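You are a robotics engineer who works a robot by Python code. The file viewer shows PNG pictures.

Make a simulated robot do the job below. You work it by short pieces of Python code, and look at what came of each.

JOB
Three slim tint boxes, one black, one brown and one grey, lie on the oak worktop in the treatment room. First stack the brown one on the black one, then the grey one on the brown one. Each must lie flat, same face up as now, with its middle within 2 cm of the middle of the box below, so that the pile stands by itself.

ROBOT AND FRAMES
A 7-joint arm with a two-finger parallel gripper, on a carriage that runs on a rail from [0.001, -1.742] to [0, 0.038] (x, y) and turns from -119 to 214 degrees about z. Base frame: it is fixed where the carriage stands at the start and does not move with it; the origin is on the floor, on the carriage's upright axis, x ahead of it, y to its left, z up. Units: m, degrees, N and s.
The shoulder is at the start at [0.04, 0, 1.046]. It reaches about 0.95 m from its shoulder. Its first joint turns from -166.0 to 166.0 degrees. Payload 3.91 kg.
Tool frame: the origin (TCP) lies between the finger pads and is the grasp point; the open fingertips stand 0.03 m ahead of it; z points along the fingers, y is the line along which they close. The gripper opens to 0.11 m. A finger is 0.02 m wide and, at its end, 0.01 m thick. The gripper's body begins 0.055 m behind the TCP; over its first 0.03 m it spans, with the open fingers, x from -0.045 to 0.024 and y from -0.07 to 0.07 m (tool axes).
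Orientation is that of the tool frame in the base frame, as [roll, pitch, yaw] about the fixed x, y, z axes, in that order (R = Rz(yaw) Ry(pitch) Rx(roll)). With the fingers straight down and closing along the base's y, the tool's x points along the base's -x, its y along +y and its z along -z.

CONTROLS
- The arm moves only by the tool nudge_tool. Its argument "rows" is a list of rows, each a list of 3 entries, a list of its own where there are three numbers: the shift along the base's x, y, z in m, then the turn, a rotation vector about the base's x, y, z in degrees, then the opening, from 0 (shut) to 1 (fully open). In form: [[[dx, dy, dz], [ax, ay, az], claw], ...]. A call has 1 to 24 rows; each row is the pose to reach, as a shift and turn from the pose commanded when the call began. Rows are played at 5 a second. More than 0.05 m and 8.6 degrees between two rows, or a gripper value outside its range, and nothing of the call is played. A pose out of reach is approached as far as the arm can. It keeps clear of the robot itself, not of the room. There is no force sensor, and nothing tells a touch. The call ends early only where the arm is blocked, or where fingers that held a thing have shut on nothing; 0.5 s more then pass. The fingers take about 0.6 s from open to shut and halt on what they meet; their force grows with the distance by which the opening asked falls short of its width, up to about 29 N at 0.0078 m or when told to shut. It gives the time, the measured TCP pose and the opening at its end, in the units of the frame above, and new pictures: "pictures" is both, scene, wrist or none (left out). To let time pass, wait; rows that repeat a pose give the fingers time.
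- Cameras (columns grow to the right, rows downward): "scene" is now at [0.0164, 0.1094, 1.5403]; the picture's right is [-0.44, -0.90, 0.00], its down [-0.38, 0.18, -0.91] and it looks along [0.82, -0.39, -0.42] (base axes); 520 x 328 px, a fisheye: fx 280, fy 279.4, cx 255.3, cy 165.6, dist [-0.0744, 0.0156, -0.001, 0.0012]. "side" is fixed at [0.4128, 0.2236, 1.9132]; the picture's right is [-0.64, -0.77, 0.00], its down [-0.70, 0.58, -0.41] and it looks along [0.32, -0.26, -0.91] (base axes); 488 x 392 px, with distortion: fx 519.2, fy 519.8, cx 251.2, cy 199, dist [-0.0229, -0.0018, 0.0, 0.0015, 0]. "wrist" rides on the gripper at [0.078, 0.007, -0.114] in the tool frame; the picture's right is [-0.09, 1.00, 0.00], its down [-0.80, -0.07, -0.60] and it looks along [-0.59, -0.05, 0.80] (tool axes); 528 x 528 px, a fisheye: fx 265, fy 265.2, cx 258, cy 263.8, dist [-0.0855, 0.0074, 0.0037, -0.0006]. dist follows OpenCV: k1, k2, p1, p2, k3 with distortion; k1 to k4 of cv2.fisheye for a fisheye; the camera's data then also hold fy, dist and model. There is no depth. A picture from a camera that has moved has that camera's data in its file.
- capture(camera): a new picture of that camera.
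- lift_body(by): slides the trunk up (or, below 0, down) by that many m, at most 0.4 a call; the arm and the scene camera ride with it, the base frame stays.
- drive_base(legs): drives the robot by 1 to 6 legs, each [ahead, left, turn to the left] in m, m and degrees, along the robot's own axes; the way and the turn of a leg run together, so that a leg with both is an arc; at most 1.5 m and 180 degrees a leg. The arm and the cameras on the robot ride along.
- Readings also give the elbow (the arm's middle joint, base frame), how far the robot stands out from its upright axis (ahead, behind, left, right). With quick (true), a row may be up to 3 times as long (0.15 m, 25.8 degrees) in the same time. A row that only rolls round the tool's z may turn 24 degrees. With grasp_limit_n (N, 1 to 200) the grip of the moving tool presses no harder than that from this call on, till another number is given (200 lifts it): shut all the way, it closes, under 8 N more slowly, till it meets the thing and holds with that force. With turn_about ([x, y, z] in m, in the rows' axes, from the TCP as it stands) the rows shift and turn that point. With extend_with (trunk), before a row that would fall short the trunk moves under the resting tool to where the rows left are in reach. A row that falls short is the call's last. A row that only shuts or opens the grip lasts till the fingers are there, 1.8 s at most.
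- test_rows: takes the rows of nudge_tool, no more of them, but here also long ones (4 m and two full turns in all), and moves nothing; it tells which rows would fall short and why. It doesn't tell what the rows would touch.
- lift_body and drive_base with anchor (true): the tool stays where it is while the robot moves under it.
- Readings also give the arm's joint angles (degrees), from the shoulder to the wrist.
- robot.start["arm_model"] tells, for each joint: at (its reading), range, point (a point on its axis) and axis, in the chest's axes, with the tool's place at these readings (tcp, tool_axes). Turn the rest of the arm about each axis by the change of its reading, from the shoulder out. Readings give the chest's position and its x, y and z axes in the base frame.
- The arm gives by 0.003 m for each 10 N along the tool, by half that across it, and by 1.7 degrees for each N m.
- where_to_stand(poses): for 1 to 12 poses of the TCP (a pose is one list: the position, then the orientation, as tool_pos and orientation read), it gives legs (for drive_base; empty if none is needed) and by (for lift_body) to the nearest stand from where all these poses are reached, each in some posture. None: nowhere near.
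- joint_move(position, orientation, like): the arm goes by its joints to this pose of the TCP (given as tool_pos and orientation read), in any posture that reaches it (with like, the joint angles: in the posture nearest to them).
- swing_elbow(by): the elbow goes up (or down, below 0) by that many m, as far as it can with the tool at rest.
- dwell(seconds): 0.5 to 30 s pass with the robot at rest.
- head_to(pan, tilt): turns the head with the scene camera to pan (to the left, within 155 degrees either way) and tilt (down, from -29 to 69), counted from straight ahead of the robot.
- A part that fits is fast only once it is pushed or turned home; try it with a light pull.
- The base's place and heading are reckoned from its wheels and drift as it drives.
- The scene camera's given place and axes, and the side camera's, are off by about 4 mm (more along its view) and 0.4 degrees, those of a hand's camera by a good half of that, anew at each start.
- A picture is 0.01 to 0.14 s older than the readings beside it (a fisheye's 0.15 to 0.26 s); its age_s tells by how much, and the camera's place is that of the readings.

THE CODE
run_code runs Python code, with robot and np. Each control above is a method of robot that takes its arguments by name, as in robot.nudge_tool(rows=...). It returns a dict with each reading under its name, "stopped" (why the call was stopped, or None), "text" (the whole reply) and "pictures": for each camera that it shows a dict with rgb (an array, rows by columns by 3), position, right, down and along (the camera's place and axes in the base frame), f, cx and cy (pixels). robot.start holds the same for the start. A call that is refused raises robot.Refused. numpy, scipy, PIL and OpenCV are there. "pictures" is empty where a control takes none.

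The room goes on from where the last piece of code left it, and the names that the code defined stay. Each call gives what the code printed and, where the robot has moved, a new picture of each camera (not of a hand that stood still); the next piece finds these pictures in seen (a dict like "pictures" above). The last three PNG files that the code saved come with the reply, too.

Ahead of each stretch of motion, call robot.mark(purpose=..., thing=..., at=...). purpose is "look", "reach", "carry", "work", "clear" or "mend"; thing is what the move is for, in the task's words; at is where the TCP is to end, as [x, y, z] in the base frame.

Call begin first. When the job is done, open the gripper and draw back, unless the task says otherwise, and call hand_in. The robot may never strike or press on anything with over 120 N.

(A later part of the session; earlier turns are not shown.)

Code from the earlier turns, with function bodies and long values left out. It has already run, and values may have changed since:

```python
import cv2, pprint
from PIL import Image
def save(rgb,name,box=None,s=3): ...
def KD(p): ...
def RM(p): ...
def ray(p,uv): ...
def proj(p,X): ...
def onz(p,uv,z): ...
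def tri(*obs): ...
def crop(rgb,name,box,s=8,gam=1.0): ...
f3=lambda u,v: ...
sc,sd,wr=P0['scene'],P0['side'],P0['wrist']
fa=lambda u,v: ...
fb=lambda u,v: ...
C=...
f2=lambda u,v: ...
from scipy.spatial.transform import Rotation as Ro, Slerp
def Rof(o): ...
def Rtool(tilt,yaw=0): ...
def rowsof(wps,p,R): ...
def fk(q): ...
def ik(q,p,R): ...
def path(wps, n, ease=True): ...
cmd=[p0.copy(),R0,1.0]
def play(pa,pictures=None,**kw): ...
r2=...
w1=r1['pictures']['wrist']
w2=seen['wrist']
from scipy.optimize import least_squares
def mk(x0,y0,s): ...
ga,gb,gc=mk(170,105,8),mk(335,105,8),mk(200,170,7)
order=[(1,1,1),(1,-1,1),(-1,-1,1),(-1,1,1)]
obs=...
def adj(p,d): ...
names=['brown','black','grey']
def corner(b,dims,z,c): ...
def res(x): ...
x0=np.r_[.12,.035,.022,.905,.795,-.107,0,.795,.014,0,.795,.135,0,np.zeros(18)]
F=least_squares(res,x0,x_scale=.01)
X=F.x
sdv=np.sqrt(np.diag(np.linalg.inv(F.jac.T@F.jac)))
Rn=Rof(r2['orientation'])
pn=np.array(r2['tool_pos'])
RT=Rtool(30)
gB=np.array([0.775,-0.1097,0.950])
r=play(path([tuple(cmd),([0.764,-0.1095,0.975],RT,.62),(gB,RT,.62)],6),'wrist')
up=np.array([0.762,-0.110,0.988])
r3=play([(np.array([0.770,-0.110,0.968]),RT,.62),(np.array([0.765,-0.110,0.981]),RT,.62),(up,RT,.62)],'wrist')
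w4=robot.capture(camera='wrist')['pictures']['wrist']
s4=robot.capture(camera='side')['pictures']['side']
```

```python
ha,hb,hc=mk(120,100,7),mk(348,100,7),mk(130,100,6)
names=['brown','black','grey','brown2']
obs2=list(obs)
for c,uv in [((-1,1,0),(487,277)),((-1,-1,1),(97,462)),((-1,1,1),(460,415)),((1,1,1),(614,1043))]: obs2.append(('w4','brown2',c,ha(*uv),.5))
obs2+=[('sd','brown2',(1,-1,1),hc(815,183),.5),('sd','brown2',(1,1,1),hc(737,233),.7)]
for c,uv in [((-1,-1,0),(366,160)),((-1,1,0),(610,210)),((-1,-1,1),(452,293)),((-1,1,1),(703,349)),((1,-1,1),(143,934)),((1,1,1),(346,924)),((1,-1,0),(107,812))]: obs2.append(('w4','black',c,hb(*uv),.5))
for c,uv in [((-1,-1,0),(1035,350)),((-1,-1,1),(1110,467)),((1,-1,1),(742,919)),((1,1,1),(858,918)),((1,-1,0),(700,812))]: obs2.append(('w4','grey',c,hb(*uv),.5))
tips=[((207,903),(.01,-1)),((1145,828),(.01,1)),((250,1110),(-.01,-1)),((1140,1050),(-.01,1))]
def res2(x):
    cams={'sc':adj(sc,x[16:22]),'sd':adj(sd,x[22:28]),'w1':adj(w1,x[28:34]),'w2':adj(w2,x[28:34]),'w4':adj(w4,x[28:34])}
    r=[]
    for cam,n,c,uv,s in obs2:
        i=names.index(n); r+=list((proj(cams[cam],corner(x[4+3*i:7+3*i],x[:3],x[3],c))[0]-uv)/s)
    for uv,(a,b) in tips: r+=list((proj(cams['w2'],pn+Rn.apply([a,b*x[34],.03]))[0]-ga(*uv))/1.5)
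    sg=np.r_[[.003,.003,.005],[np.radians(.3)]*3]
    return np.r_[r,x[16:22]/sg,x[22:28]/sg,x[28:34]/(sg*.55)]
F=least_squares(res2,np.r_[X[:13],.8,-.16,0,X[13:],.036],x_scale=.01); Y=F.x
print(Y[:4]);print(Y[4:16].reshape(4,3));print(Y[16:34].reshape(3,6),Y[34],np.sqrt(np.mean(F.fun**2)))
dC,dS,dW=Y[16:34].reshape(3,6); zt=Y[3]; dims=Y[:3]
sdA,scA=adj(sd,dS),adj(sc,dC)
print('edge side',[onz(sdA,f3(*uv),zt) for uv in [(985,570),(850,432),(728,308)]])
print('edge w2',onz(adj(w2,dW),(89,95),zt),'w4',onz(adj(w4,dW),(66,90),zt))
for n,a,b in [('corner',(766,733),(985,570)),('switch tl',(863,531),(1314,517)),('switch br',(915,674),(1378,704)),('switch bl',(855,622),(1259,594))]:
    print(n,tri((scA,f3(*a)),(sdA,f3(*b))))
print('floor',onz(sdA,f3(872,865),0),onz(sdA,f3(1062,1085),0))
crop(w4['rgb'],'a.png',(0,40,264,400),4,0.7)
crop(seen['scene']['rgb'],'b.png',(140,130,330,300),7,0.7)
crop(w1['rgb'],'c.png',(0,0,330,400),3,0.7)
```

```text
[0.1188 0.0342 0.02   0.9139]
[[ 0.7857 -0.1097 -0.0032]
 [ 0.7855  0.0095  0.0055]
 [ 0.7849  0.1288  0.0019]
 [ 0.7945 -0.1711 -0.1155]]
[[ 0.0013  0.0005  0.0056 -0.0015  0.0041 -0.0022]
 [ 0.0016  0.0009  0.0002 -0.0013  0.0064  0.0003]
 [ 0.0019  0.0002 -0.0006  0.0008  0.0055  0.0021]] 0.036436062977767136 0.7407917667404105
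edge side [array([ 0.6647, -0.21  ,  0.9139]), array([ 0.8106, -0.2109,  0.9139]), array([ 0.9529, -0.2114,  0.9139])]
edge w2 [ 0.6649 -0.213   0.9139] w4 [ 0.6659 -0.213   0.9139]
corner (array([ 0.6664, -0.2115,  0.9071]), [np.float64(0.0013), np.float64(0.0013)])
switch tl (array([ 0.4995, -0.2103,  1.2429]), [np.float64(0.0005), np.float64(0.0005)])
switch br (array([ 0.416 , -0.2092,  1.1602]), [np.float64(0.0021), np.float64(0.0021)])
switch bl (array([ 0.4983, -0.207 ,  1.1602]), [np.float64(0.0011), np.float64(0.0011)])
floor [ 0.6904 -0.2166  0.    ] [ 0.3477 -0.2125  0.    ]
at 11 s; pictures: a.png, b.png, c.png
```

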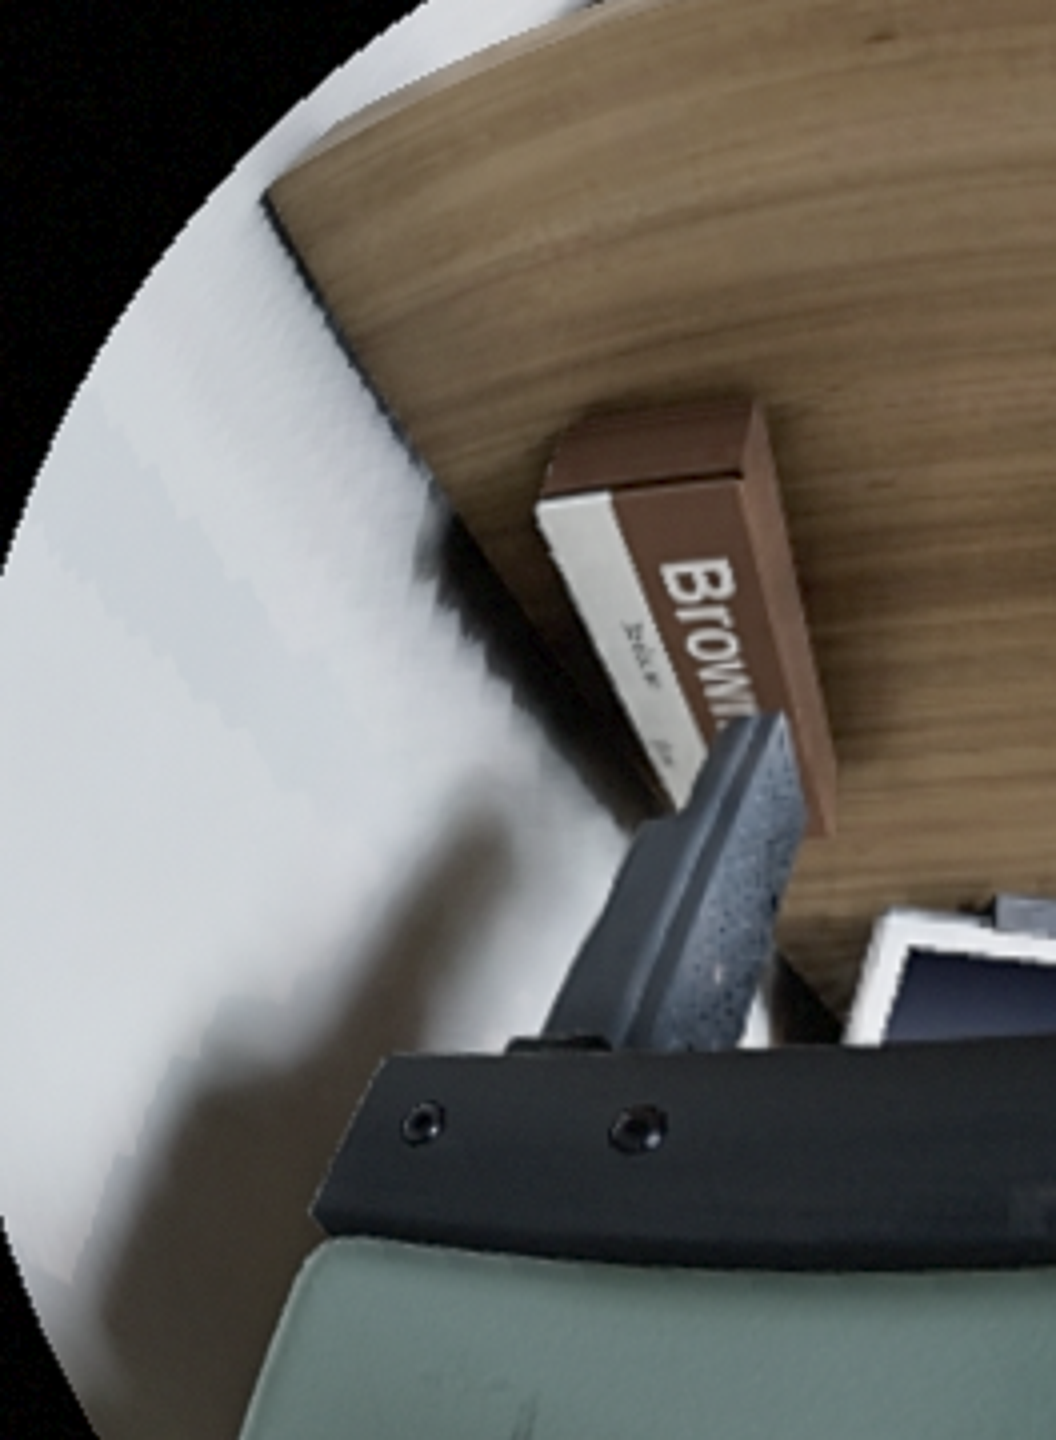

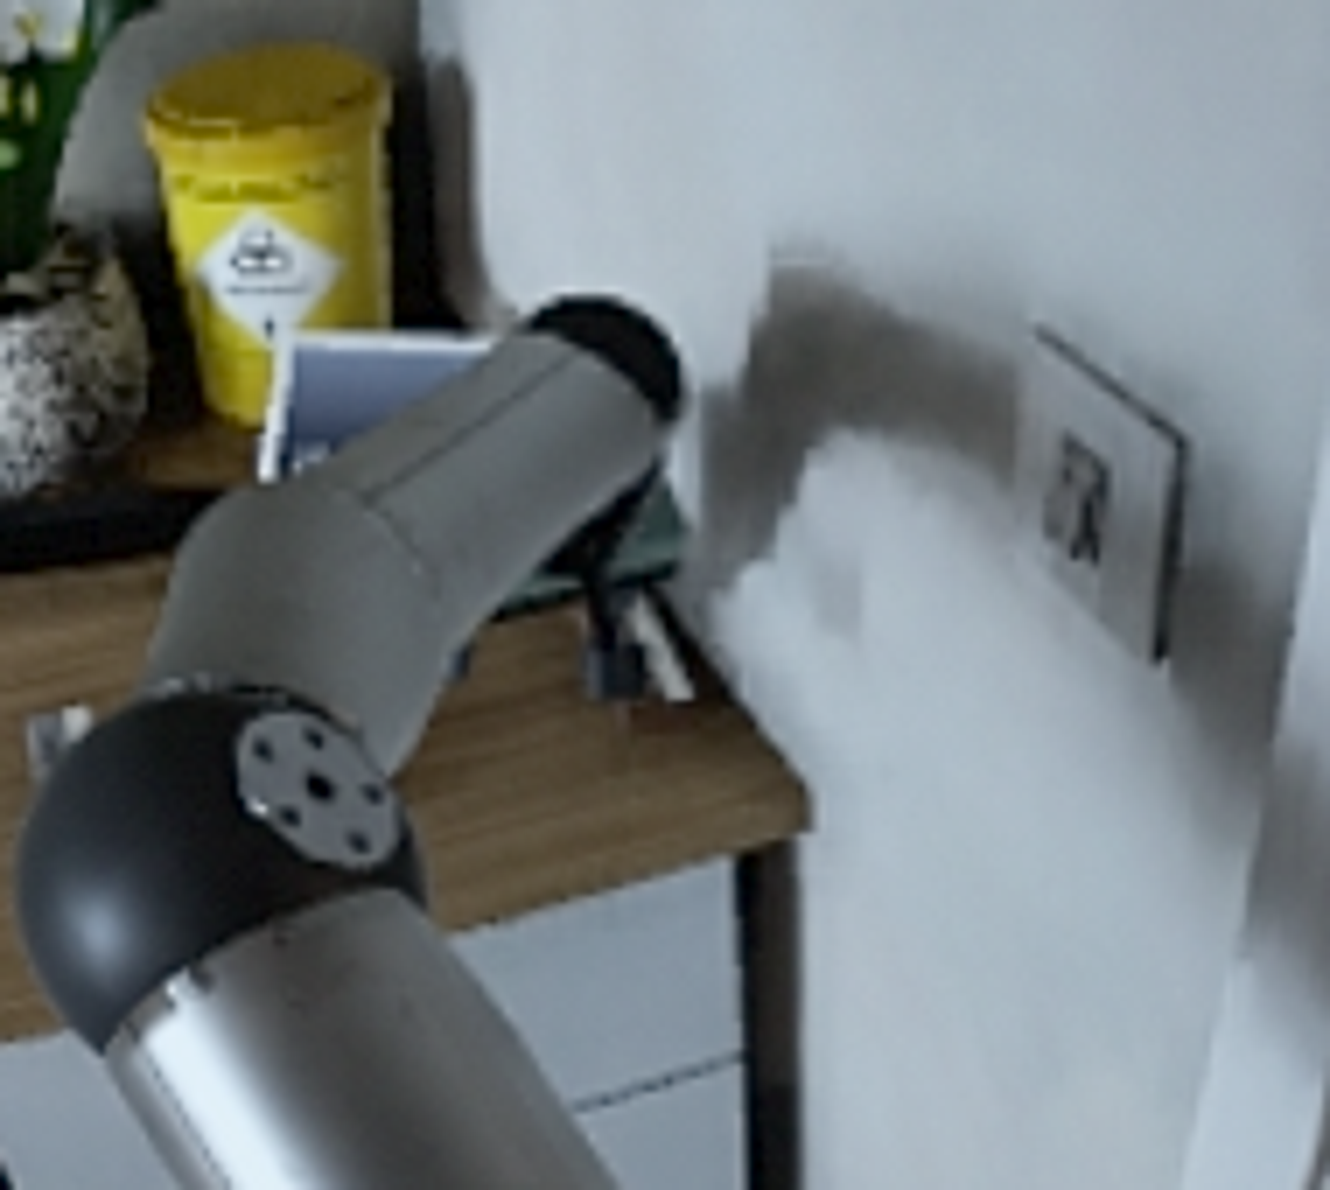

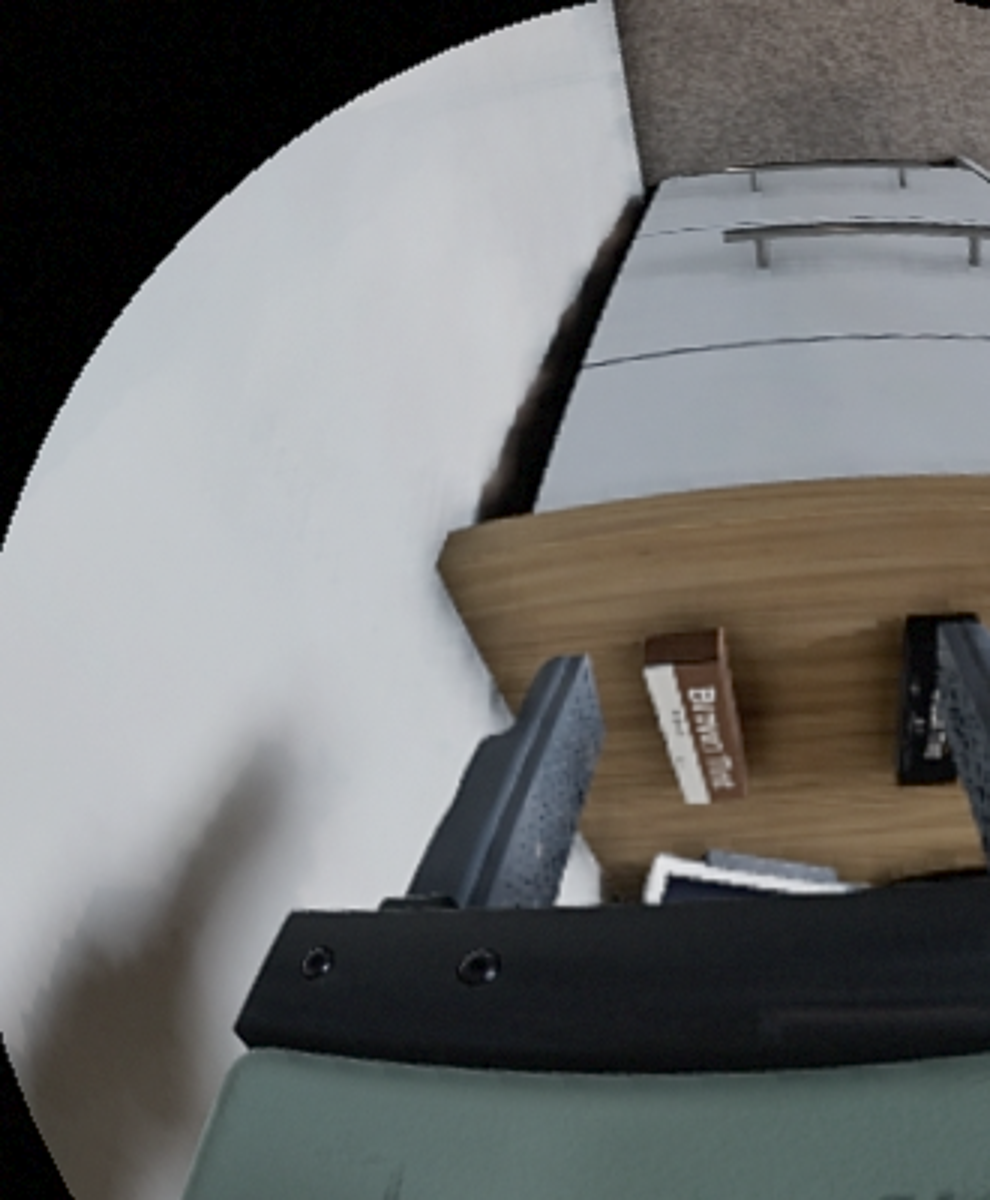

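```python
w4A=adj(w4,dW); R4=Rof(r3['orientation']); p4=np.array(r3['tool_pos'])
hd=mk(0,40,4)
for n,uv in [('rail front',(385,1055)),('rail back',(310,1212)),('green',(300,1265)),('finger step',(638,822)),('finger base',(542,1035)),('slider',(505,1045)),('tip outer',(728,720))]:
    o,d=ray(w4A,hd(*uv)); o=R4.inv().apply(o-p4); d=R4.inv().apply(d)
    print(n,[(o+d*(x-o[0])/d[0]).round(4) for x in (0.024,0.015,0.01)])
for uv in [(725,450),(815,575),(672,487)]:
    o,d=ray(sdA,hc(*uv)); o=R4.inv().apply(o-p4); d=R4.inv().apply(d)
    print(uv,[(o+d*(z-o[2])/d[2]).round(4) for z in (0.03,-0.075,-0.11)])
b=Y[13:16]; yaw=-8.0; RB=Rtool(30,yaw); Z=Ro.from_euler('z',yaw,degrees=True)
op=0.92; half=op*0.11/2+0.002
off=half-0.0171-0.0055
gB=np.r_[b[:2],0.949]+Z.apply([-0.011,off,0]); print(gB,off)
for n,pt in [('tip in',(0,-half,.03)),('tip out',(-.01,-half-.01,.03)),('finger',(-.012,-half-.014,0.01)),('body',(-.045,-.066,-.055)),('body2',(-.024,-.06,-.055))]:
    print(n,gB+RB.apply(pt))
print(robot.test_rows(rows=rowsof([(gB+[-.008,0.001,.028],RB,op),(gB,RB,op),(gB+[0,0.01,.05],RB,op),([.775,.01,1.0],RT,op),([.775,.01,.97],RT,op)],cmd[0],cmd[1]))['text'])
```

```text
rail front [array([ 0.024 , -0.0572, -0.0583]), array([ 0.015 , -0.0678, -0.049 ]), array([ 0.01  , -0.0738, -0.0438])]
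rail back [array([ 0.024 , -0.0569, -0.0775]), array([ 0.015 , -0.0676, -0.0713]), array([ 0.01  , -0.0735, -0.0679])]
green [array([ 0.024 , -0.0554, -0.0831]), array([ 0.015 , -0.0657, -0.0778]), array([ 0.01  , -0.0715, -0.0748])]
finger step [array([ 0.024 , -0.0403, -0.0218]), array([ 0.015 , -0.0482, -0.0065]), array([ 0.01  , -0.0526,  0.0021])]
finger base [array([ 0.024 , -0.0393, -0.0559]), array([ 0.015 , -0.047 , -0.0461]), array([ 0.01  , -0.0513, -0.0407])]
slider [array([ 0.024 , -0.0429, -0.0571]), array([ 0.015 , -0.0512, -0.0475]), array([ 0.01  , -0.0558, -0.0422])]
tip outer [array([ 0.024 , -0.0353,  0.0014]), array([ 0.015 , -0.0424,  0.0206]), array([ 0.01  , -0.0463,  0.0313])]
(725, 450) [array([-0.0018,  0.02  ,  0.03  ]), array([-0.0182,  0.0527, -0.075 ]), array([-0.0236,  0.0637, -0.11  ])]
(815, 575) [array([0.0519, 0.0184, 0.03  ]), array([ 0.0299,  0.0513, -0.075 ]), array([ 0.0226,  0.0622, -0.11  ])]
(672, 487) [array([-0.0025,  0.043 ,  0.03  ]), array([-0.0188,  0.0733, -0.075 ]), array([-0.0242,  0.0834, -0.11  ])]
[ 0.7878 -0.1399  0.949 ] 0.030000000000000006
tip in [ 0.7953 -0.194   0.923 ]
tip out [ 0.8025 -0.2051  0.928 ]
finger [ 0.7937 -0.208   0.9463]
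body [ 0.7899 -0.2068  1.0191]
body2 [ 0.7728 -0.1983  1.0086]
every row is in reach
at 11 s; pictures: scene, wrist, side
```

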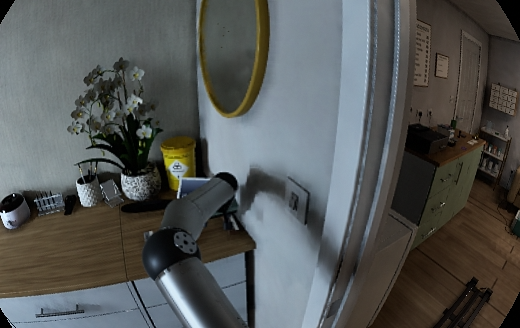

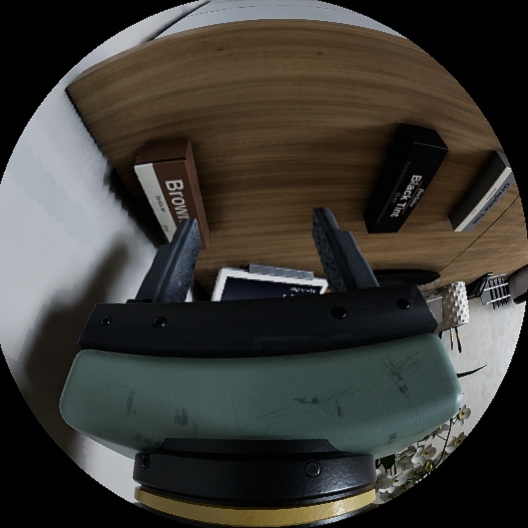

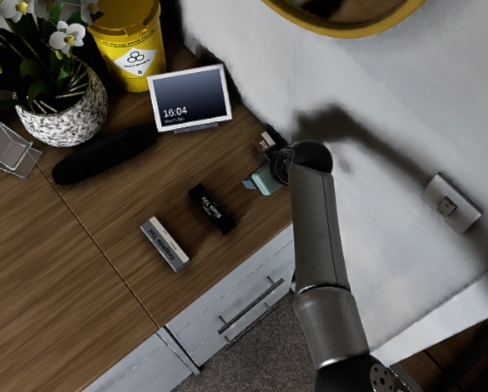

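```python
op=0.85; yaw=-7.0; RB=Rtool(30,yaw); Z=Ro.from_euler('z',yaw,degrees=True)
gB=np.r_[b[:2],0.949]+Z.apply([-0.012,0.026,0]); print(gB)
pre=gB+Z.apply([-0.004,0,0.026])
robot.mark(purpose='mend',thing='brown tint box',at=list(map(float,gB)))
r5=play(path([tuple(cmd),(pre+[-.005,.007,.006],Rtool(30,-6),op),(pre,RB,op)],6))
def overlay(p,name,box,s,boxes=(),pts=(),gam=.6):
    a=(255*(p['rgb']/255.)**gam).astype(np.uint8)
    im=np.array(Image.fromarray(a).crop(box).resize(((box[2]-box[0])*s,(box[3]-box[1])*s),Image.BICUBIC))
    T=lambda X:tuple(int(v) for v in (proj(p,X)[0]-box[:2]+.5)*s)
    for bb,z in boxes:
        for c in [(i,j,k) for i in(-1,1) for j in(-1,1) for k in(0,1)]: cv2.circle(im,T(corner(bb,dims,z,c)),3,(0,255,0) if c[2] else (255,255,0),-1)
    for X_ in pts: cv2.circle(im,T(X_),3,(255,0,0),-1)
    Image.fromarray(im).save(name)
w5=adj(robot.capture(camera='wrist')['pictures']['wrist'],dW)
overlay(w5,'a.png',(80,80,380,320),5,[(b,zt)],[[x,-0.213,zt] for x in np.arange(.7,.9,.02)])
```

```text
[ 0.7857 -0.1438  0.949 ]
None t: 12.7
tool_pos: [0.7829, -0.1447, 0.9741]
orientation: [-179.9, 30.2, 173.2]
finger_gap: 0.0936
joint angles: [162.8, -64.1, 116.3, 66.0, 74.3, 54.6, -40.2]
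elbow: [0.3835, 0.0696, 1.1967]
joints allow a turn about the tool's z of: [210.0, -130.0]
trunk travel left (down, up): [-0.491, 0.099]
robot x, y, heading: [0.0004, -0.0015, -0.1]
stands out: [0.812, 0.209, 0.249, 1.952]
chest position: [0.0004, -0.0003, 1.0454]
chest axes: [[1.0, 0.0, 0.0], [0.0, 1.0, 0.0], [0.0, 0.0, 1.0]]
head pan, tilt: [-25.8, 25.0]
at 13 s; pictures: scene, wrist, side, a.png
```

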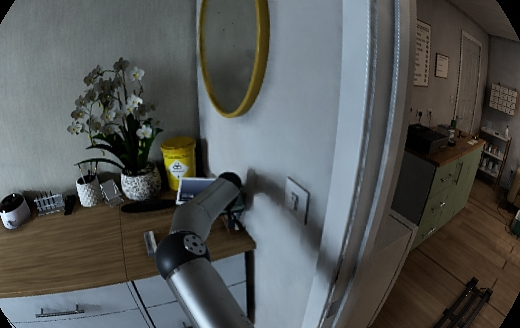

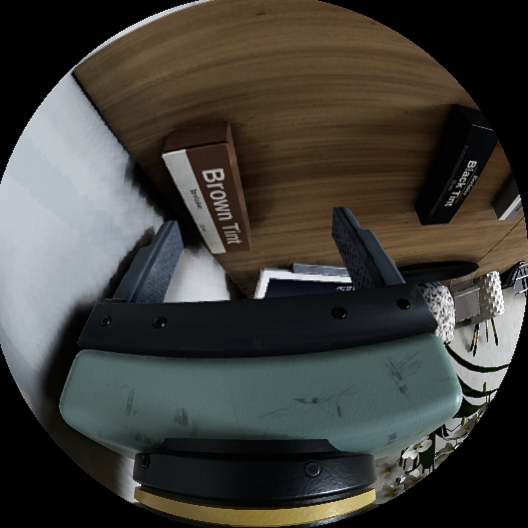

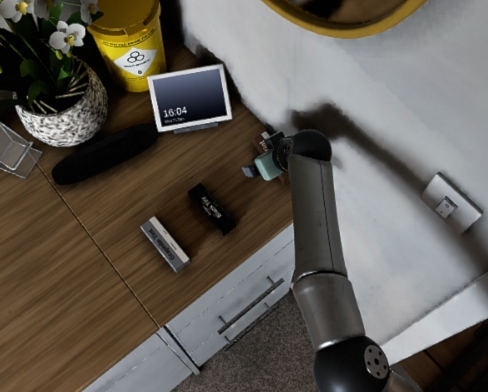

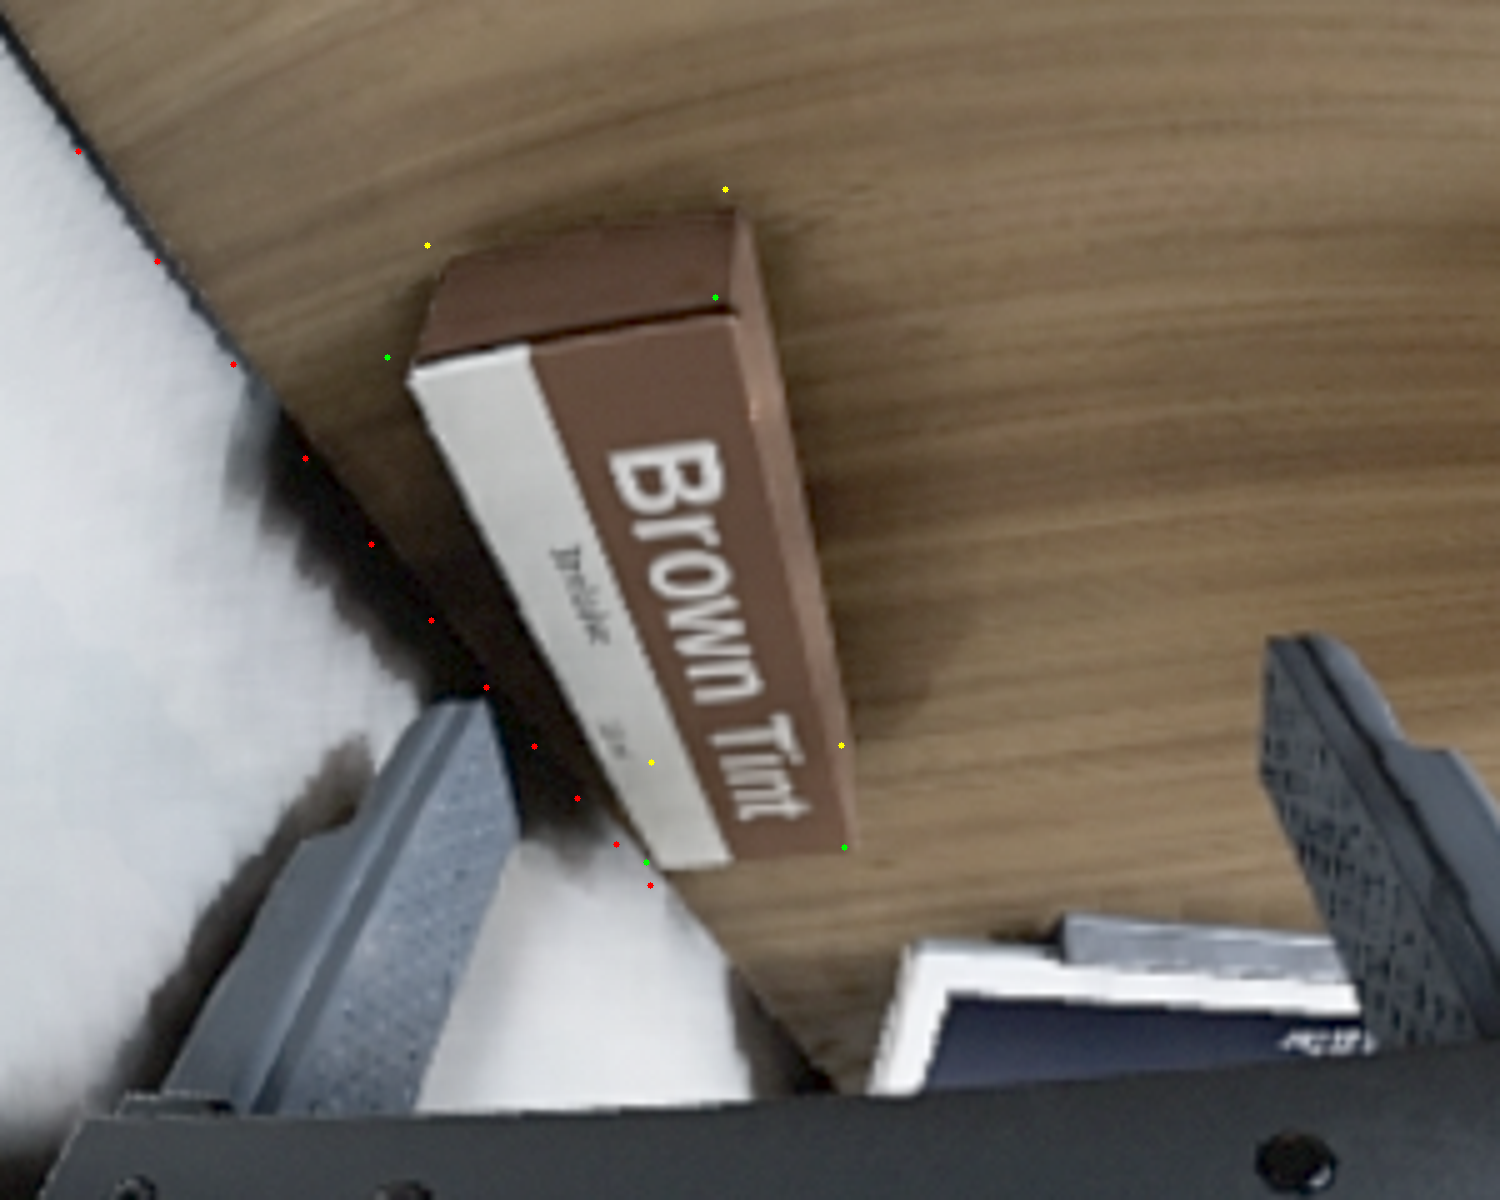

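```python
gB=gB+[0.0015,0.002,0]
robot.mark(purpose='reach',thing='brown tint box',at=list(map(float,gB)))
a=cmd[0].copy()
r6=play([(a+(gB-a)*f,RB,op) for f in (.25,.6,.88,1)])
if np.linalg.norm(np.array(r6['tool_pos'])-gB)<0.003:
    r7=play([(gB,RB,g) for g in (.76,.66,.56,.46,.37,.29,.2,.2)],grasp_limit_n=15)
w7=adj(robot.capture(camera='wrist')['pictures']['wrist'],dW)
bh=np.r_[(gB+Z.apply([.012,0,0]))[:2],np.radians(yaw)]
overlay(w7,'a.png',(140,100,360,310),6,[(bh,zt)])
```

```text
None t: 13.9
tool_pos: [0.7878, -0.1427, 0.9479]
orientation: [-179.9, 30.2, 173.2]
finger_gap: 0.0936
joint angles: [163.3, -66.2, 117.6, 65.6, 75.8, 52.8, -40.9]
elbow: [0.391, 0.0703, 1.1827]
joints allow a turn about the tool's z of: [210.0, -130.0]
trunk travel left (down, up): [-0.491, 0.099]
robot x, y, heading: [0.0004, -0.0015, -0.1]
stands out: [0.817, 0.209, 0.249, 1.952]
chest position: [0.0005, -0.0003, 1.0454]
chest axes: [[1.0, 0.0, -0.0001], [0.0, 1.0, 0.0], [0.0001, 0.0, 1.0]]
head pan, tilt: [-25.8, 25.0]
None t: 17.5
tool_pos: [0.7878, -0.1422, 0.9482]
orientation: [-179.9, 30.4, 173.2]
finger_gap: 0.034
joint angles: [163.2, -66.2, 117.6, 65.6, 75.8, 52.7, -40.8]
elbow: [0.391, 0.0703, 1.1827]
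joints allow a turn about the tool's z of: [210.0, -130.0]
trunk travel left (down, up): [-0.491, 0.099]
robot x, y, heading: [0.0004, -0.0015, -0.1]
stands out: [0.814, 0.209, 0.249, 1.952]
chest position: [0.0004, -0.0003, 1.0453]
chest axes: [[1.0, 0.0, 0.0], [0.0, 1.0, 0.0], [0.0, 0.0, 1.0]]
head pan, tilt: [-25.8, 25.0]
at 18 s; pictures: scene, wrist, side, a.png
```

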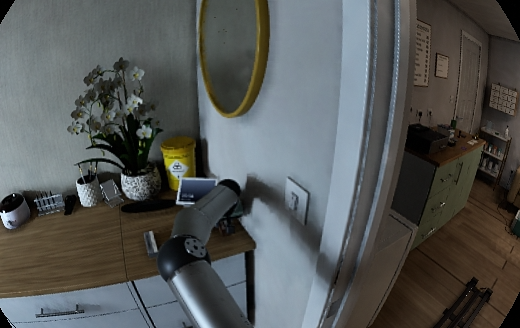

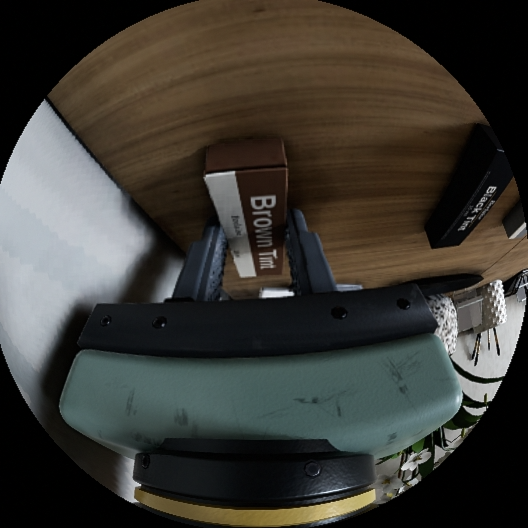

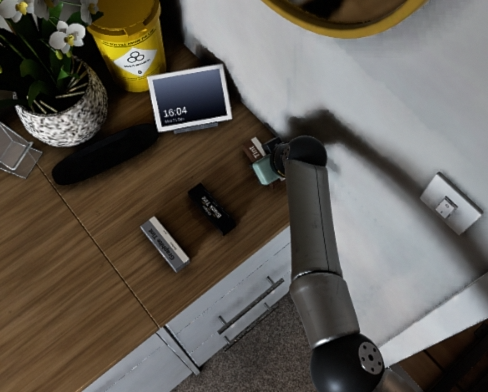

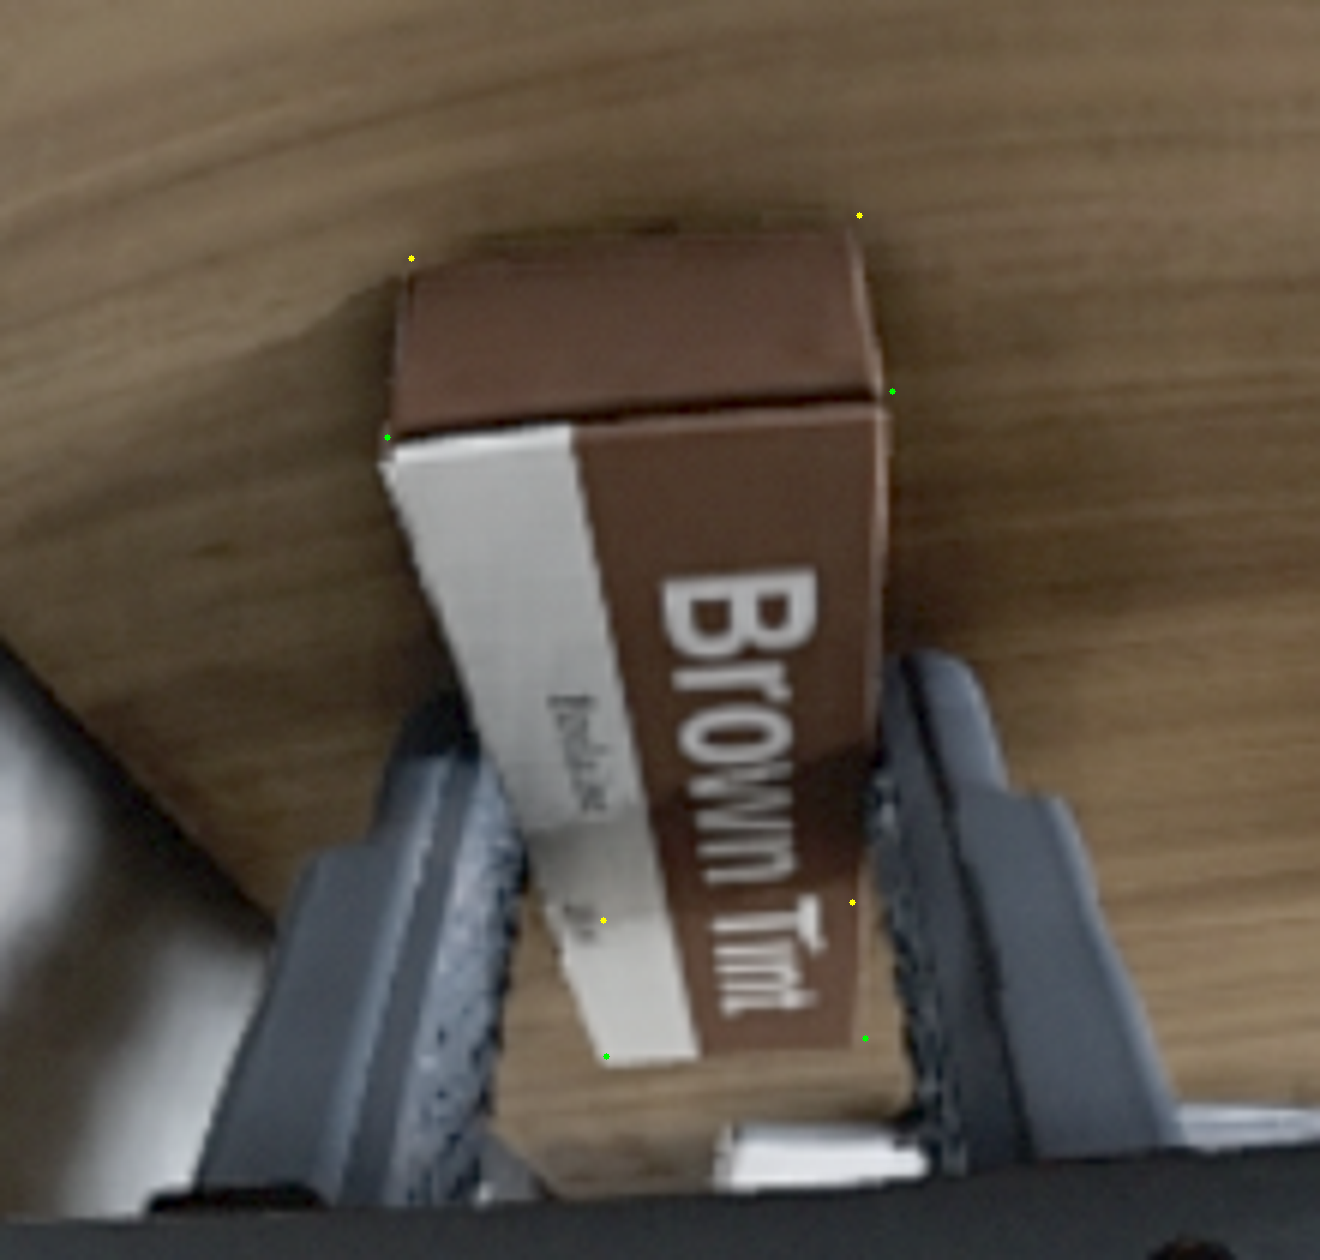

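```python
bk=Y[7:10].copy()
plB=np.array([0.773,0.0097,0.969])
robot.mark(purpose='carry',thing='brown tint box',at=list(map(float,plB)))
wps=[tuple(cmd),(gB+[-.003,.012,.035],Rtool(30,-6.5),.2),([0.778,-0.07,1.008],Rtool(30,-3.5),.2),([0.773,-0.005,1.006],RT,.2),(plB+[0,0,.02],RT,.2)]
r8=play(path(wps,11))
w8=adj(robot.capture(camera='wrist')['pictures']['wrist'],dW)
overlay(w8,'a.png',(140,80,360,310),6,[(bk,zt),(bk,zt+.04)],gam=.5)
s8=adj(robot.capture(camera='side')['pictures']['side'],dS)
overlay(s8,'b.png',(130,135,300,285),7,[(bk,zt),(bk,zt+.04)])
```

```text
None t: 20.2
tool_pos: [0.7734, 0.0088, 0.987]
orientation: [-180.0, 30.0, -179.8]
finger_gap: 0.034
joint angles: [147.0, -61.2, 114.5, 72.4, 72.3, 53.0, -37.0]
elbow: [0.3459, 0.1553, 1.2175]
joints allow a turn about the tool's z of: [210.0, -150.0]
trunk travel left (down, up): [-0.491, 0.099]
robot x, y, heading: [0.0004, -0.0015, -0.1]
stands out: [0.797, 0.209, 0.249, 1.952]
chest position: [0.0003, -0.0003, 1.0454]
chest axes: [[1.0, 0.0, 0.0001], [0.0, 1.0, 0.0], [-0.0001, 0.0, 1.0]]
head pan, tilt: [-25.8, 25.0]
at 20 s; pictures: scene, wrist, side, a.png, b.png
```

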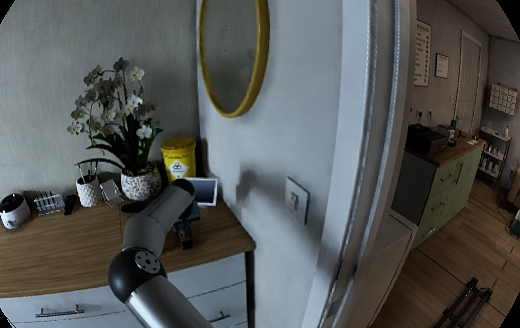

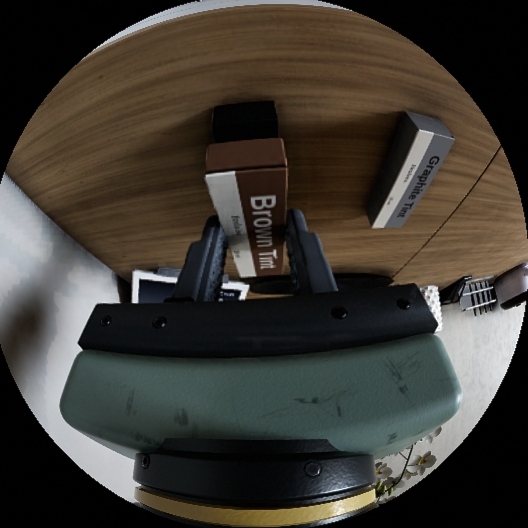

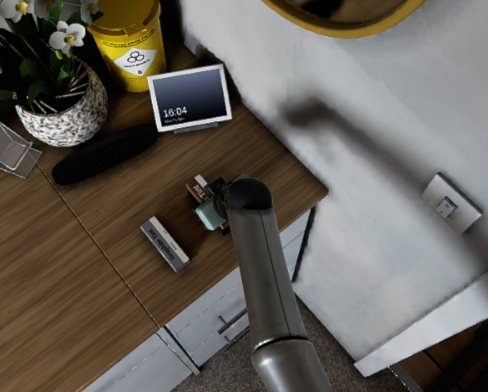

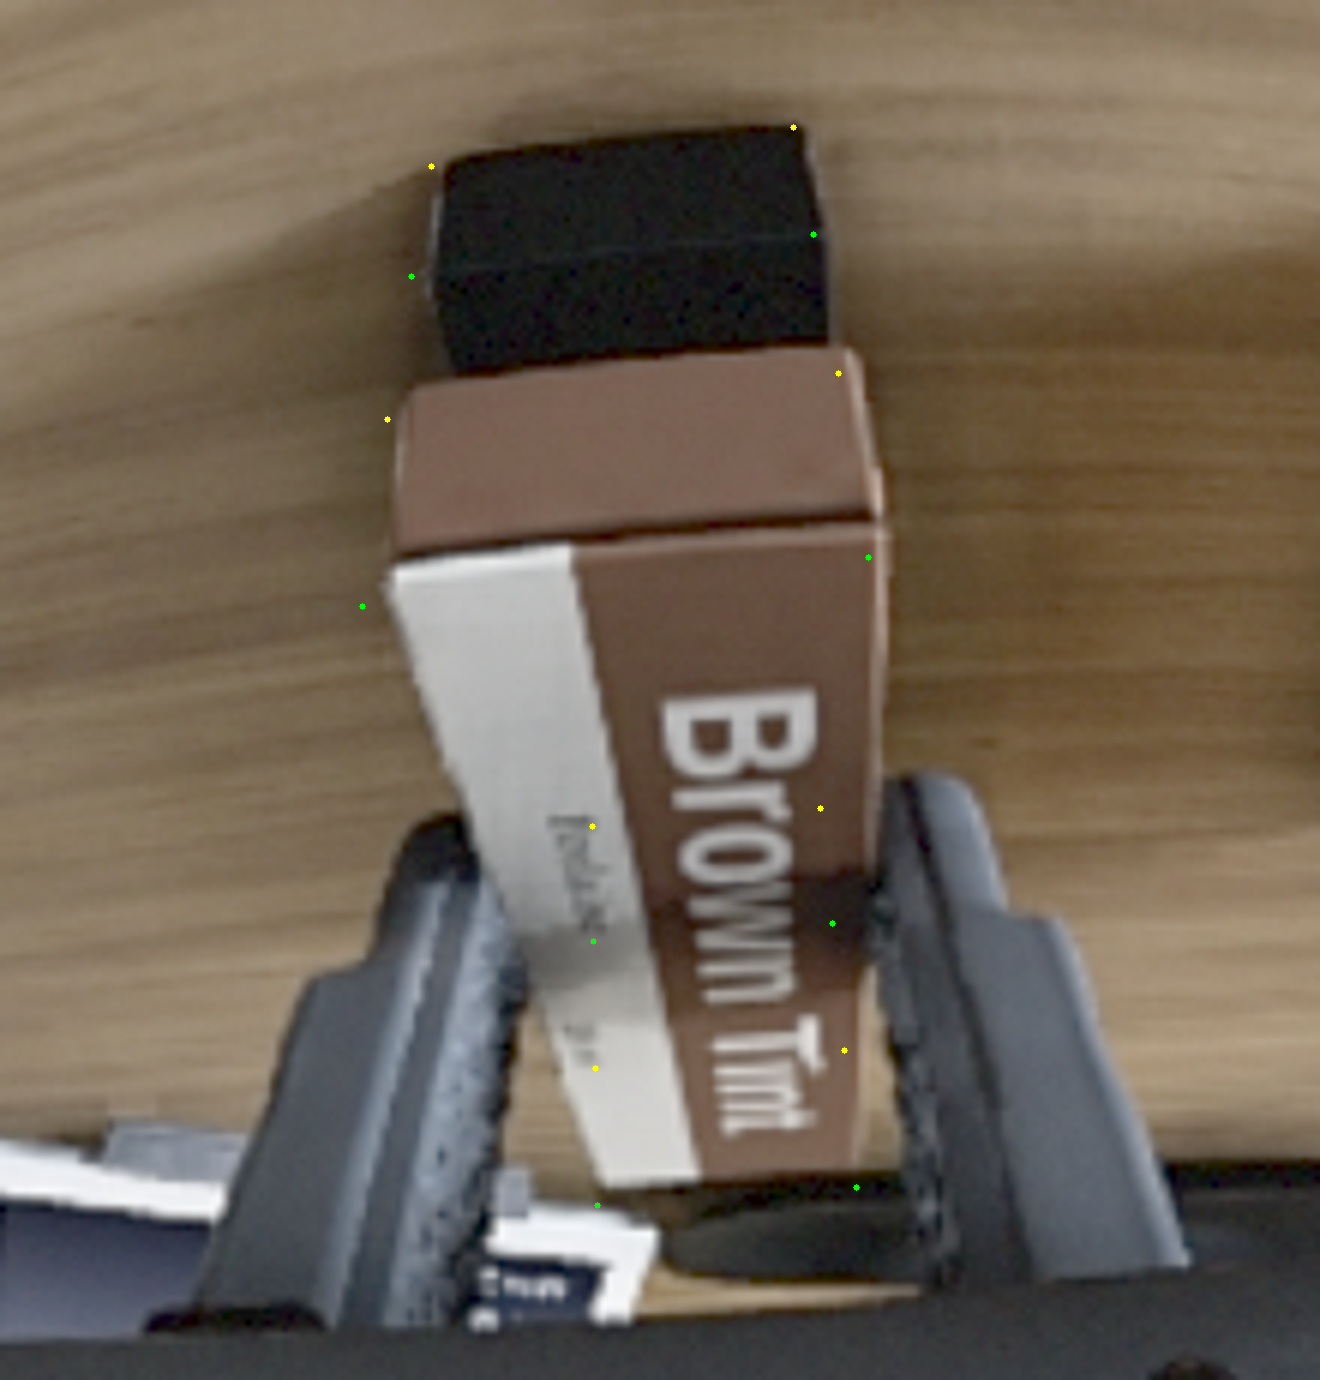

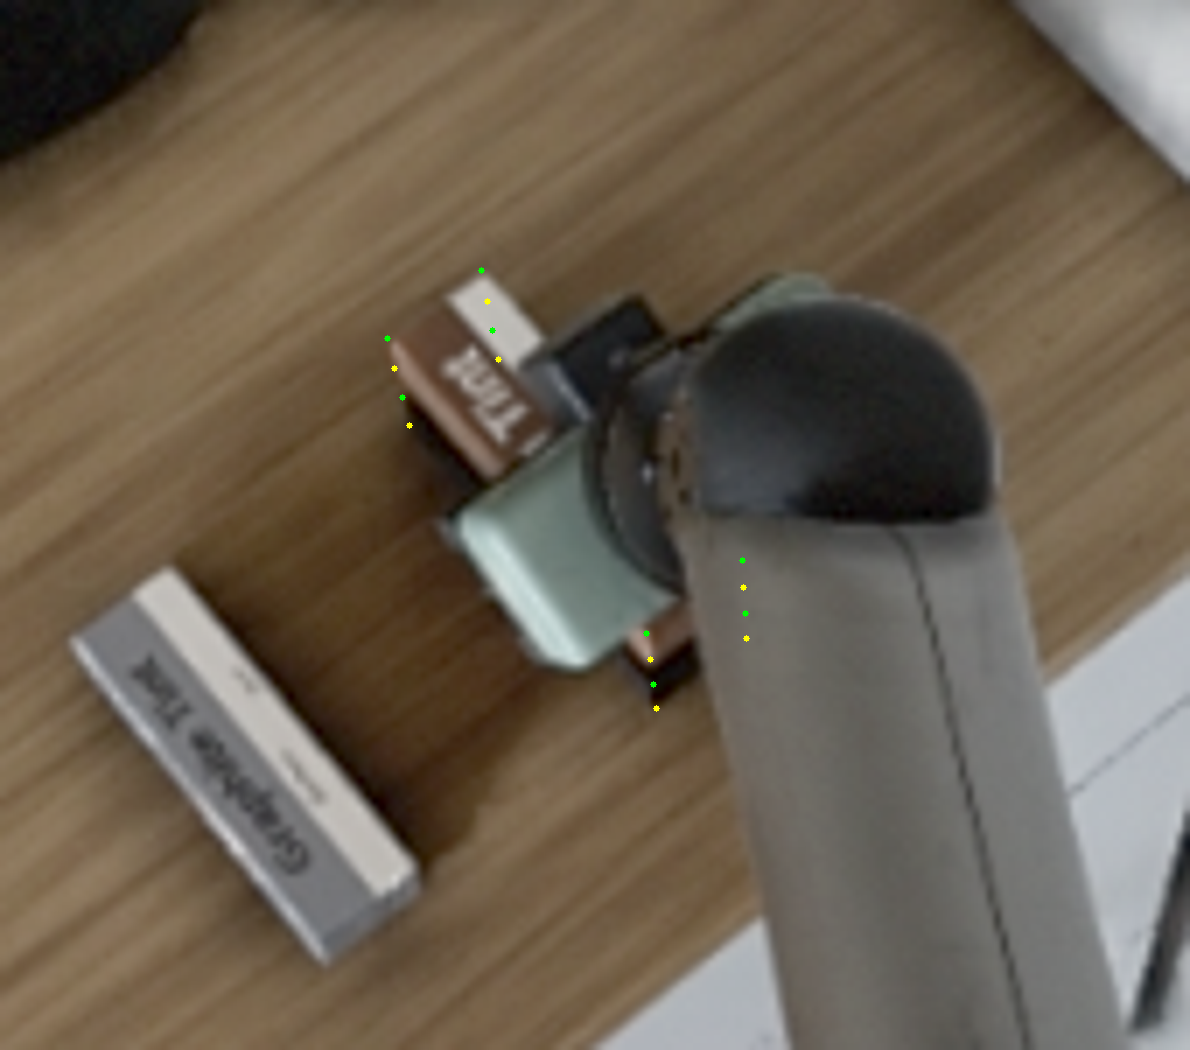

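```python
plB=np.array([0.773,0.0097,0.9695])
robot.mark(purpose='carry',thing='brown tint box',at=list(map(float,plB)))
r9=play([(plB+[0,0,h],RT,.2) for h in (.013,.006,.002,0)])
assert np.linalg.norm(np.array(r9['tool_pos'])-plB)<0.004
robot.mark(purpose='clear',thing='brown tint box',at=list(map(float,plB+[-.006,0,.04])))
r9=play([(plB,RT,.62),(plB+[-.001,0,.01],RT,.62),(plB+[-.004,0,.028],RT,.62),(plB+[-.006,0.002,.04],RT,.62)])
gy=Y[10:13].copy(); gG=np.array([0.7735,0.1295,0.9495])
robot.mark(purpose='reach',thing='grey tint box',at=list(map(float,gG)))
r10=play(path([tuple(cmd),([0.766,0.07,1.013],RT,.62),([0.767,0.118,1.002],RT,.62),(gG+[-.004,0,.028],RT,.62)],8))
w10=adj(robot.capture(camera='wrist')['pictures']['wrist'],dW)
overlay(w10,'a.png',(0,80,360,330),4,[(bk,zt),(bk,zt+.02),(gy,zt)],gam=.55)
```

```text
None t: 21.3
tool_pos: [0.7719, 0.0095, 0.9699]
orientation: [-180.0, 30.0, -179.8]
finger_gap: 0.034
joint angles: [146.9, -62.1, 115.5, 73.5, 73.6, 51.4, -38.4]
elbow: [0.345, 0.158, 1.2108]
joints allow a turn about the tool's z of: [210.0, -140.0]
trunk travel left (down, up): [-0.491, 0.099]
robot x, y, heading: [0.0004, -0.0015, -0.1]
stands out: [0.796, 0.209, 0.249, 1.952]
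chest position: [0.0002, -0.0003, 1.0454]
chest axes: [[1.0, 0.0, 0.0003], [0.0, 1.0, 0.0], [-0.0003, 0.0, 1.0]]
head pan, tilt: [-25.8, 25.0]
None t: 22.8
tool_pos: [0.7664, 0.0112, 1.0084]
orientation: [-180.0, 30.0, -179.8]
finger_gap: 0.0675
joint angles: [145.7, -59.4, 113.1, 73.3, 71.1, 54.3, -36.5]
elbow: [0.3348, 0.1602, 1.226]
joints allow a turn about the tool's z of: [210.0, -150.0]
trunk travel left (down, up): [-0.491, 0.099]
robot x, y, heading: [0.0004, -0.0015, -0.1]
stands out: [0.79, 0.209, 0.249, 1.952]
chest position: [0.0005, -0.0003, 1.0453]
chest axes: [[1.0, 0.0, -0.0001], [0.0, 1.0, 0.0], [0.0001, 0.0, 1.0]]
head pan, tilt: [-25.8, 25.0]
None t: 24.8
tool_pos: [0.7691, 0.1303, 0.978]
orientation: [-179.9, 30.0, -179.7]
finger_gap: 0.0675
joint angles: [136.4, -64.4, 112.1, 70.3, 69.9, 51.8, -24.0]
elbow: [0.3207, 0.2145, 1.1971]
joints allow a turn about the tool's z of: [190.0, -160.0]
trunk travel left (down, up): [-0.491, 0.099]
robot x, y, heading: [0.0004, -0.0015, -0.1]
stands out: [0.793, 0.209, 0.297, 1.952]
chest position: [0.0004, -0.0003, 1.0454]
chest axes: [[1.0, 0.0, 0.0], [0.0, 1.0, 0.0], [0.0, 0.0, 1.0]]
head pan, tilt: [-25.8, 25.0]
at 25 s; pictures: scene, wrist, side, a.png
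```

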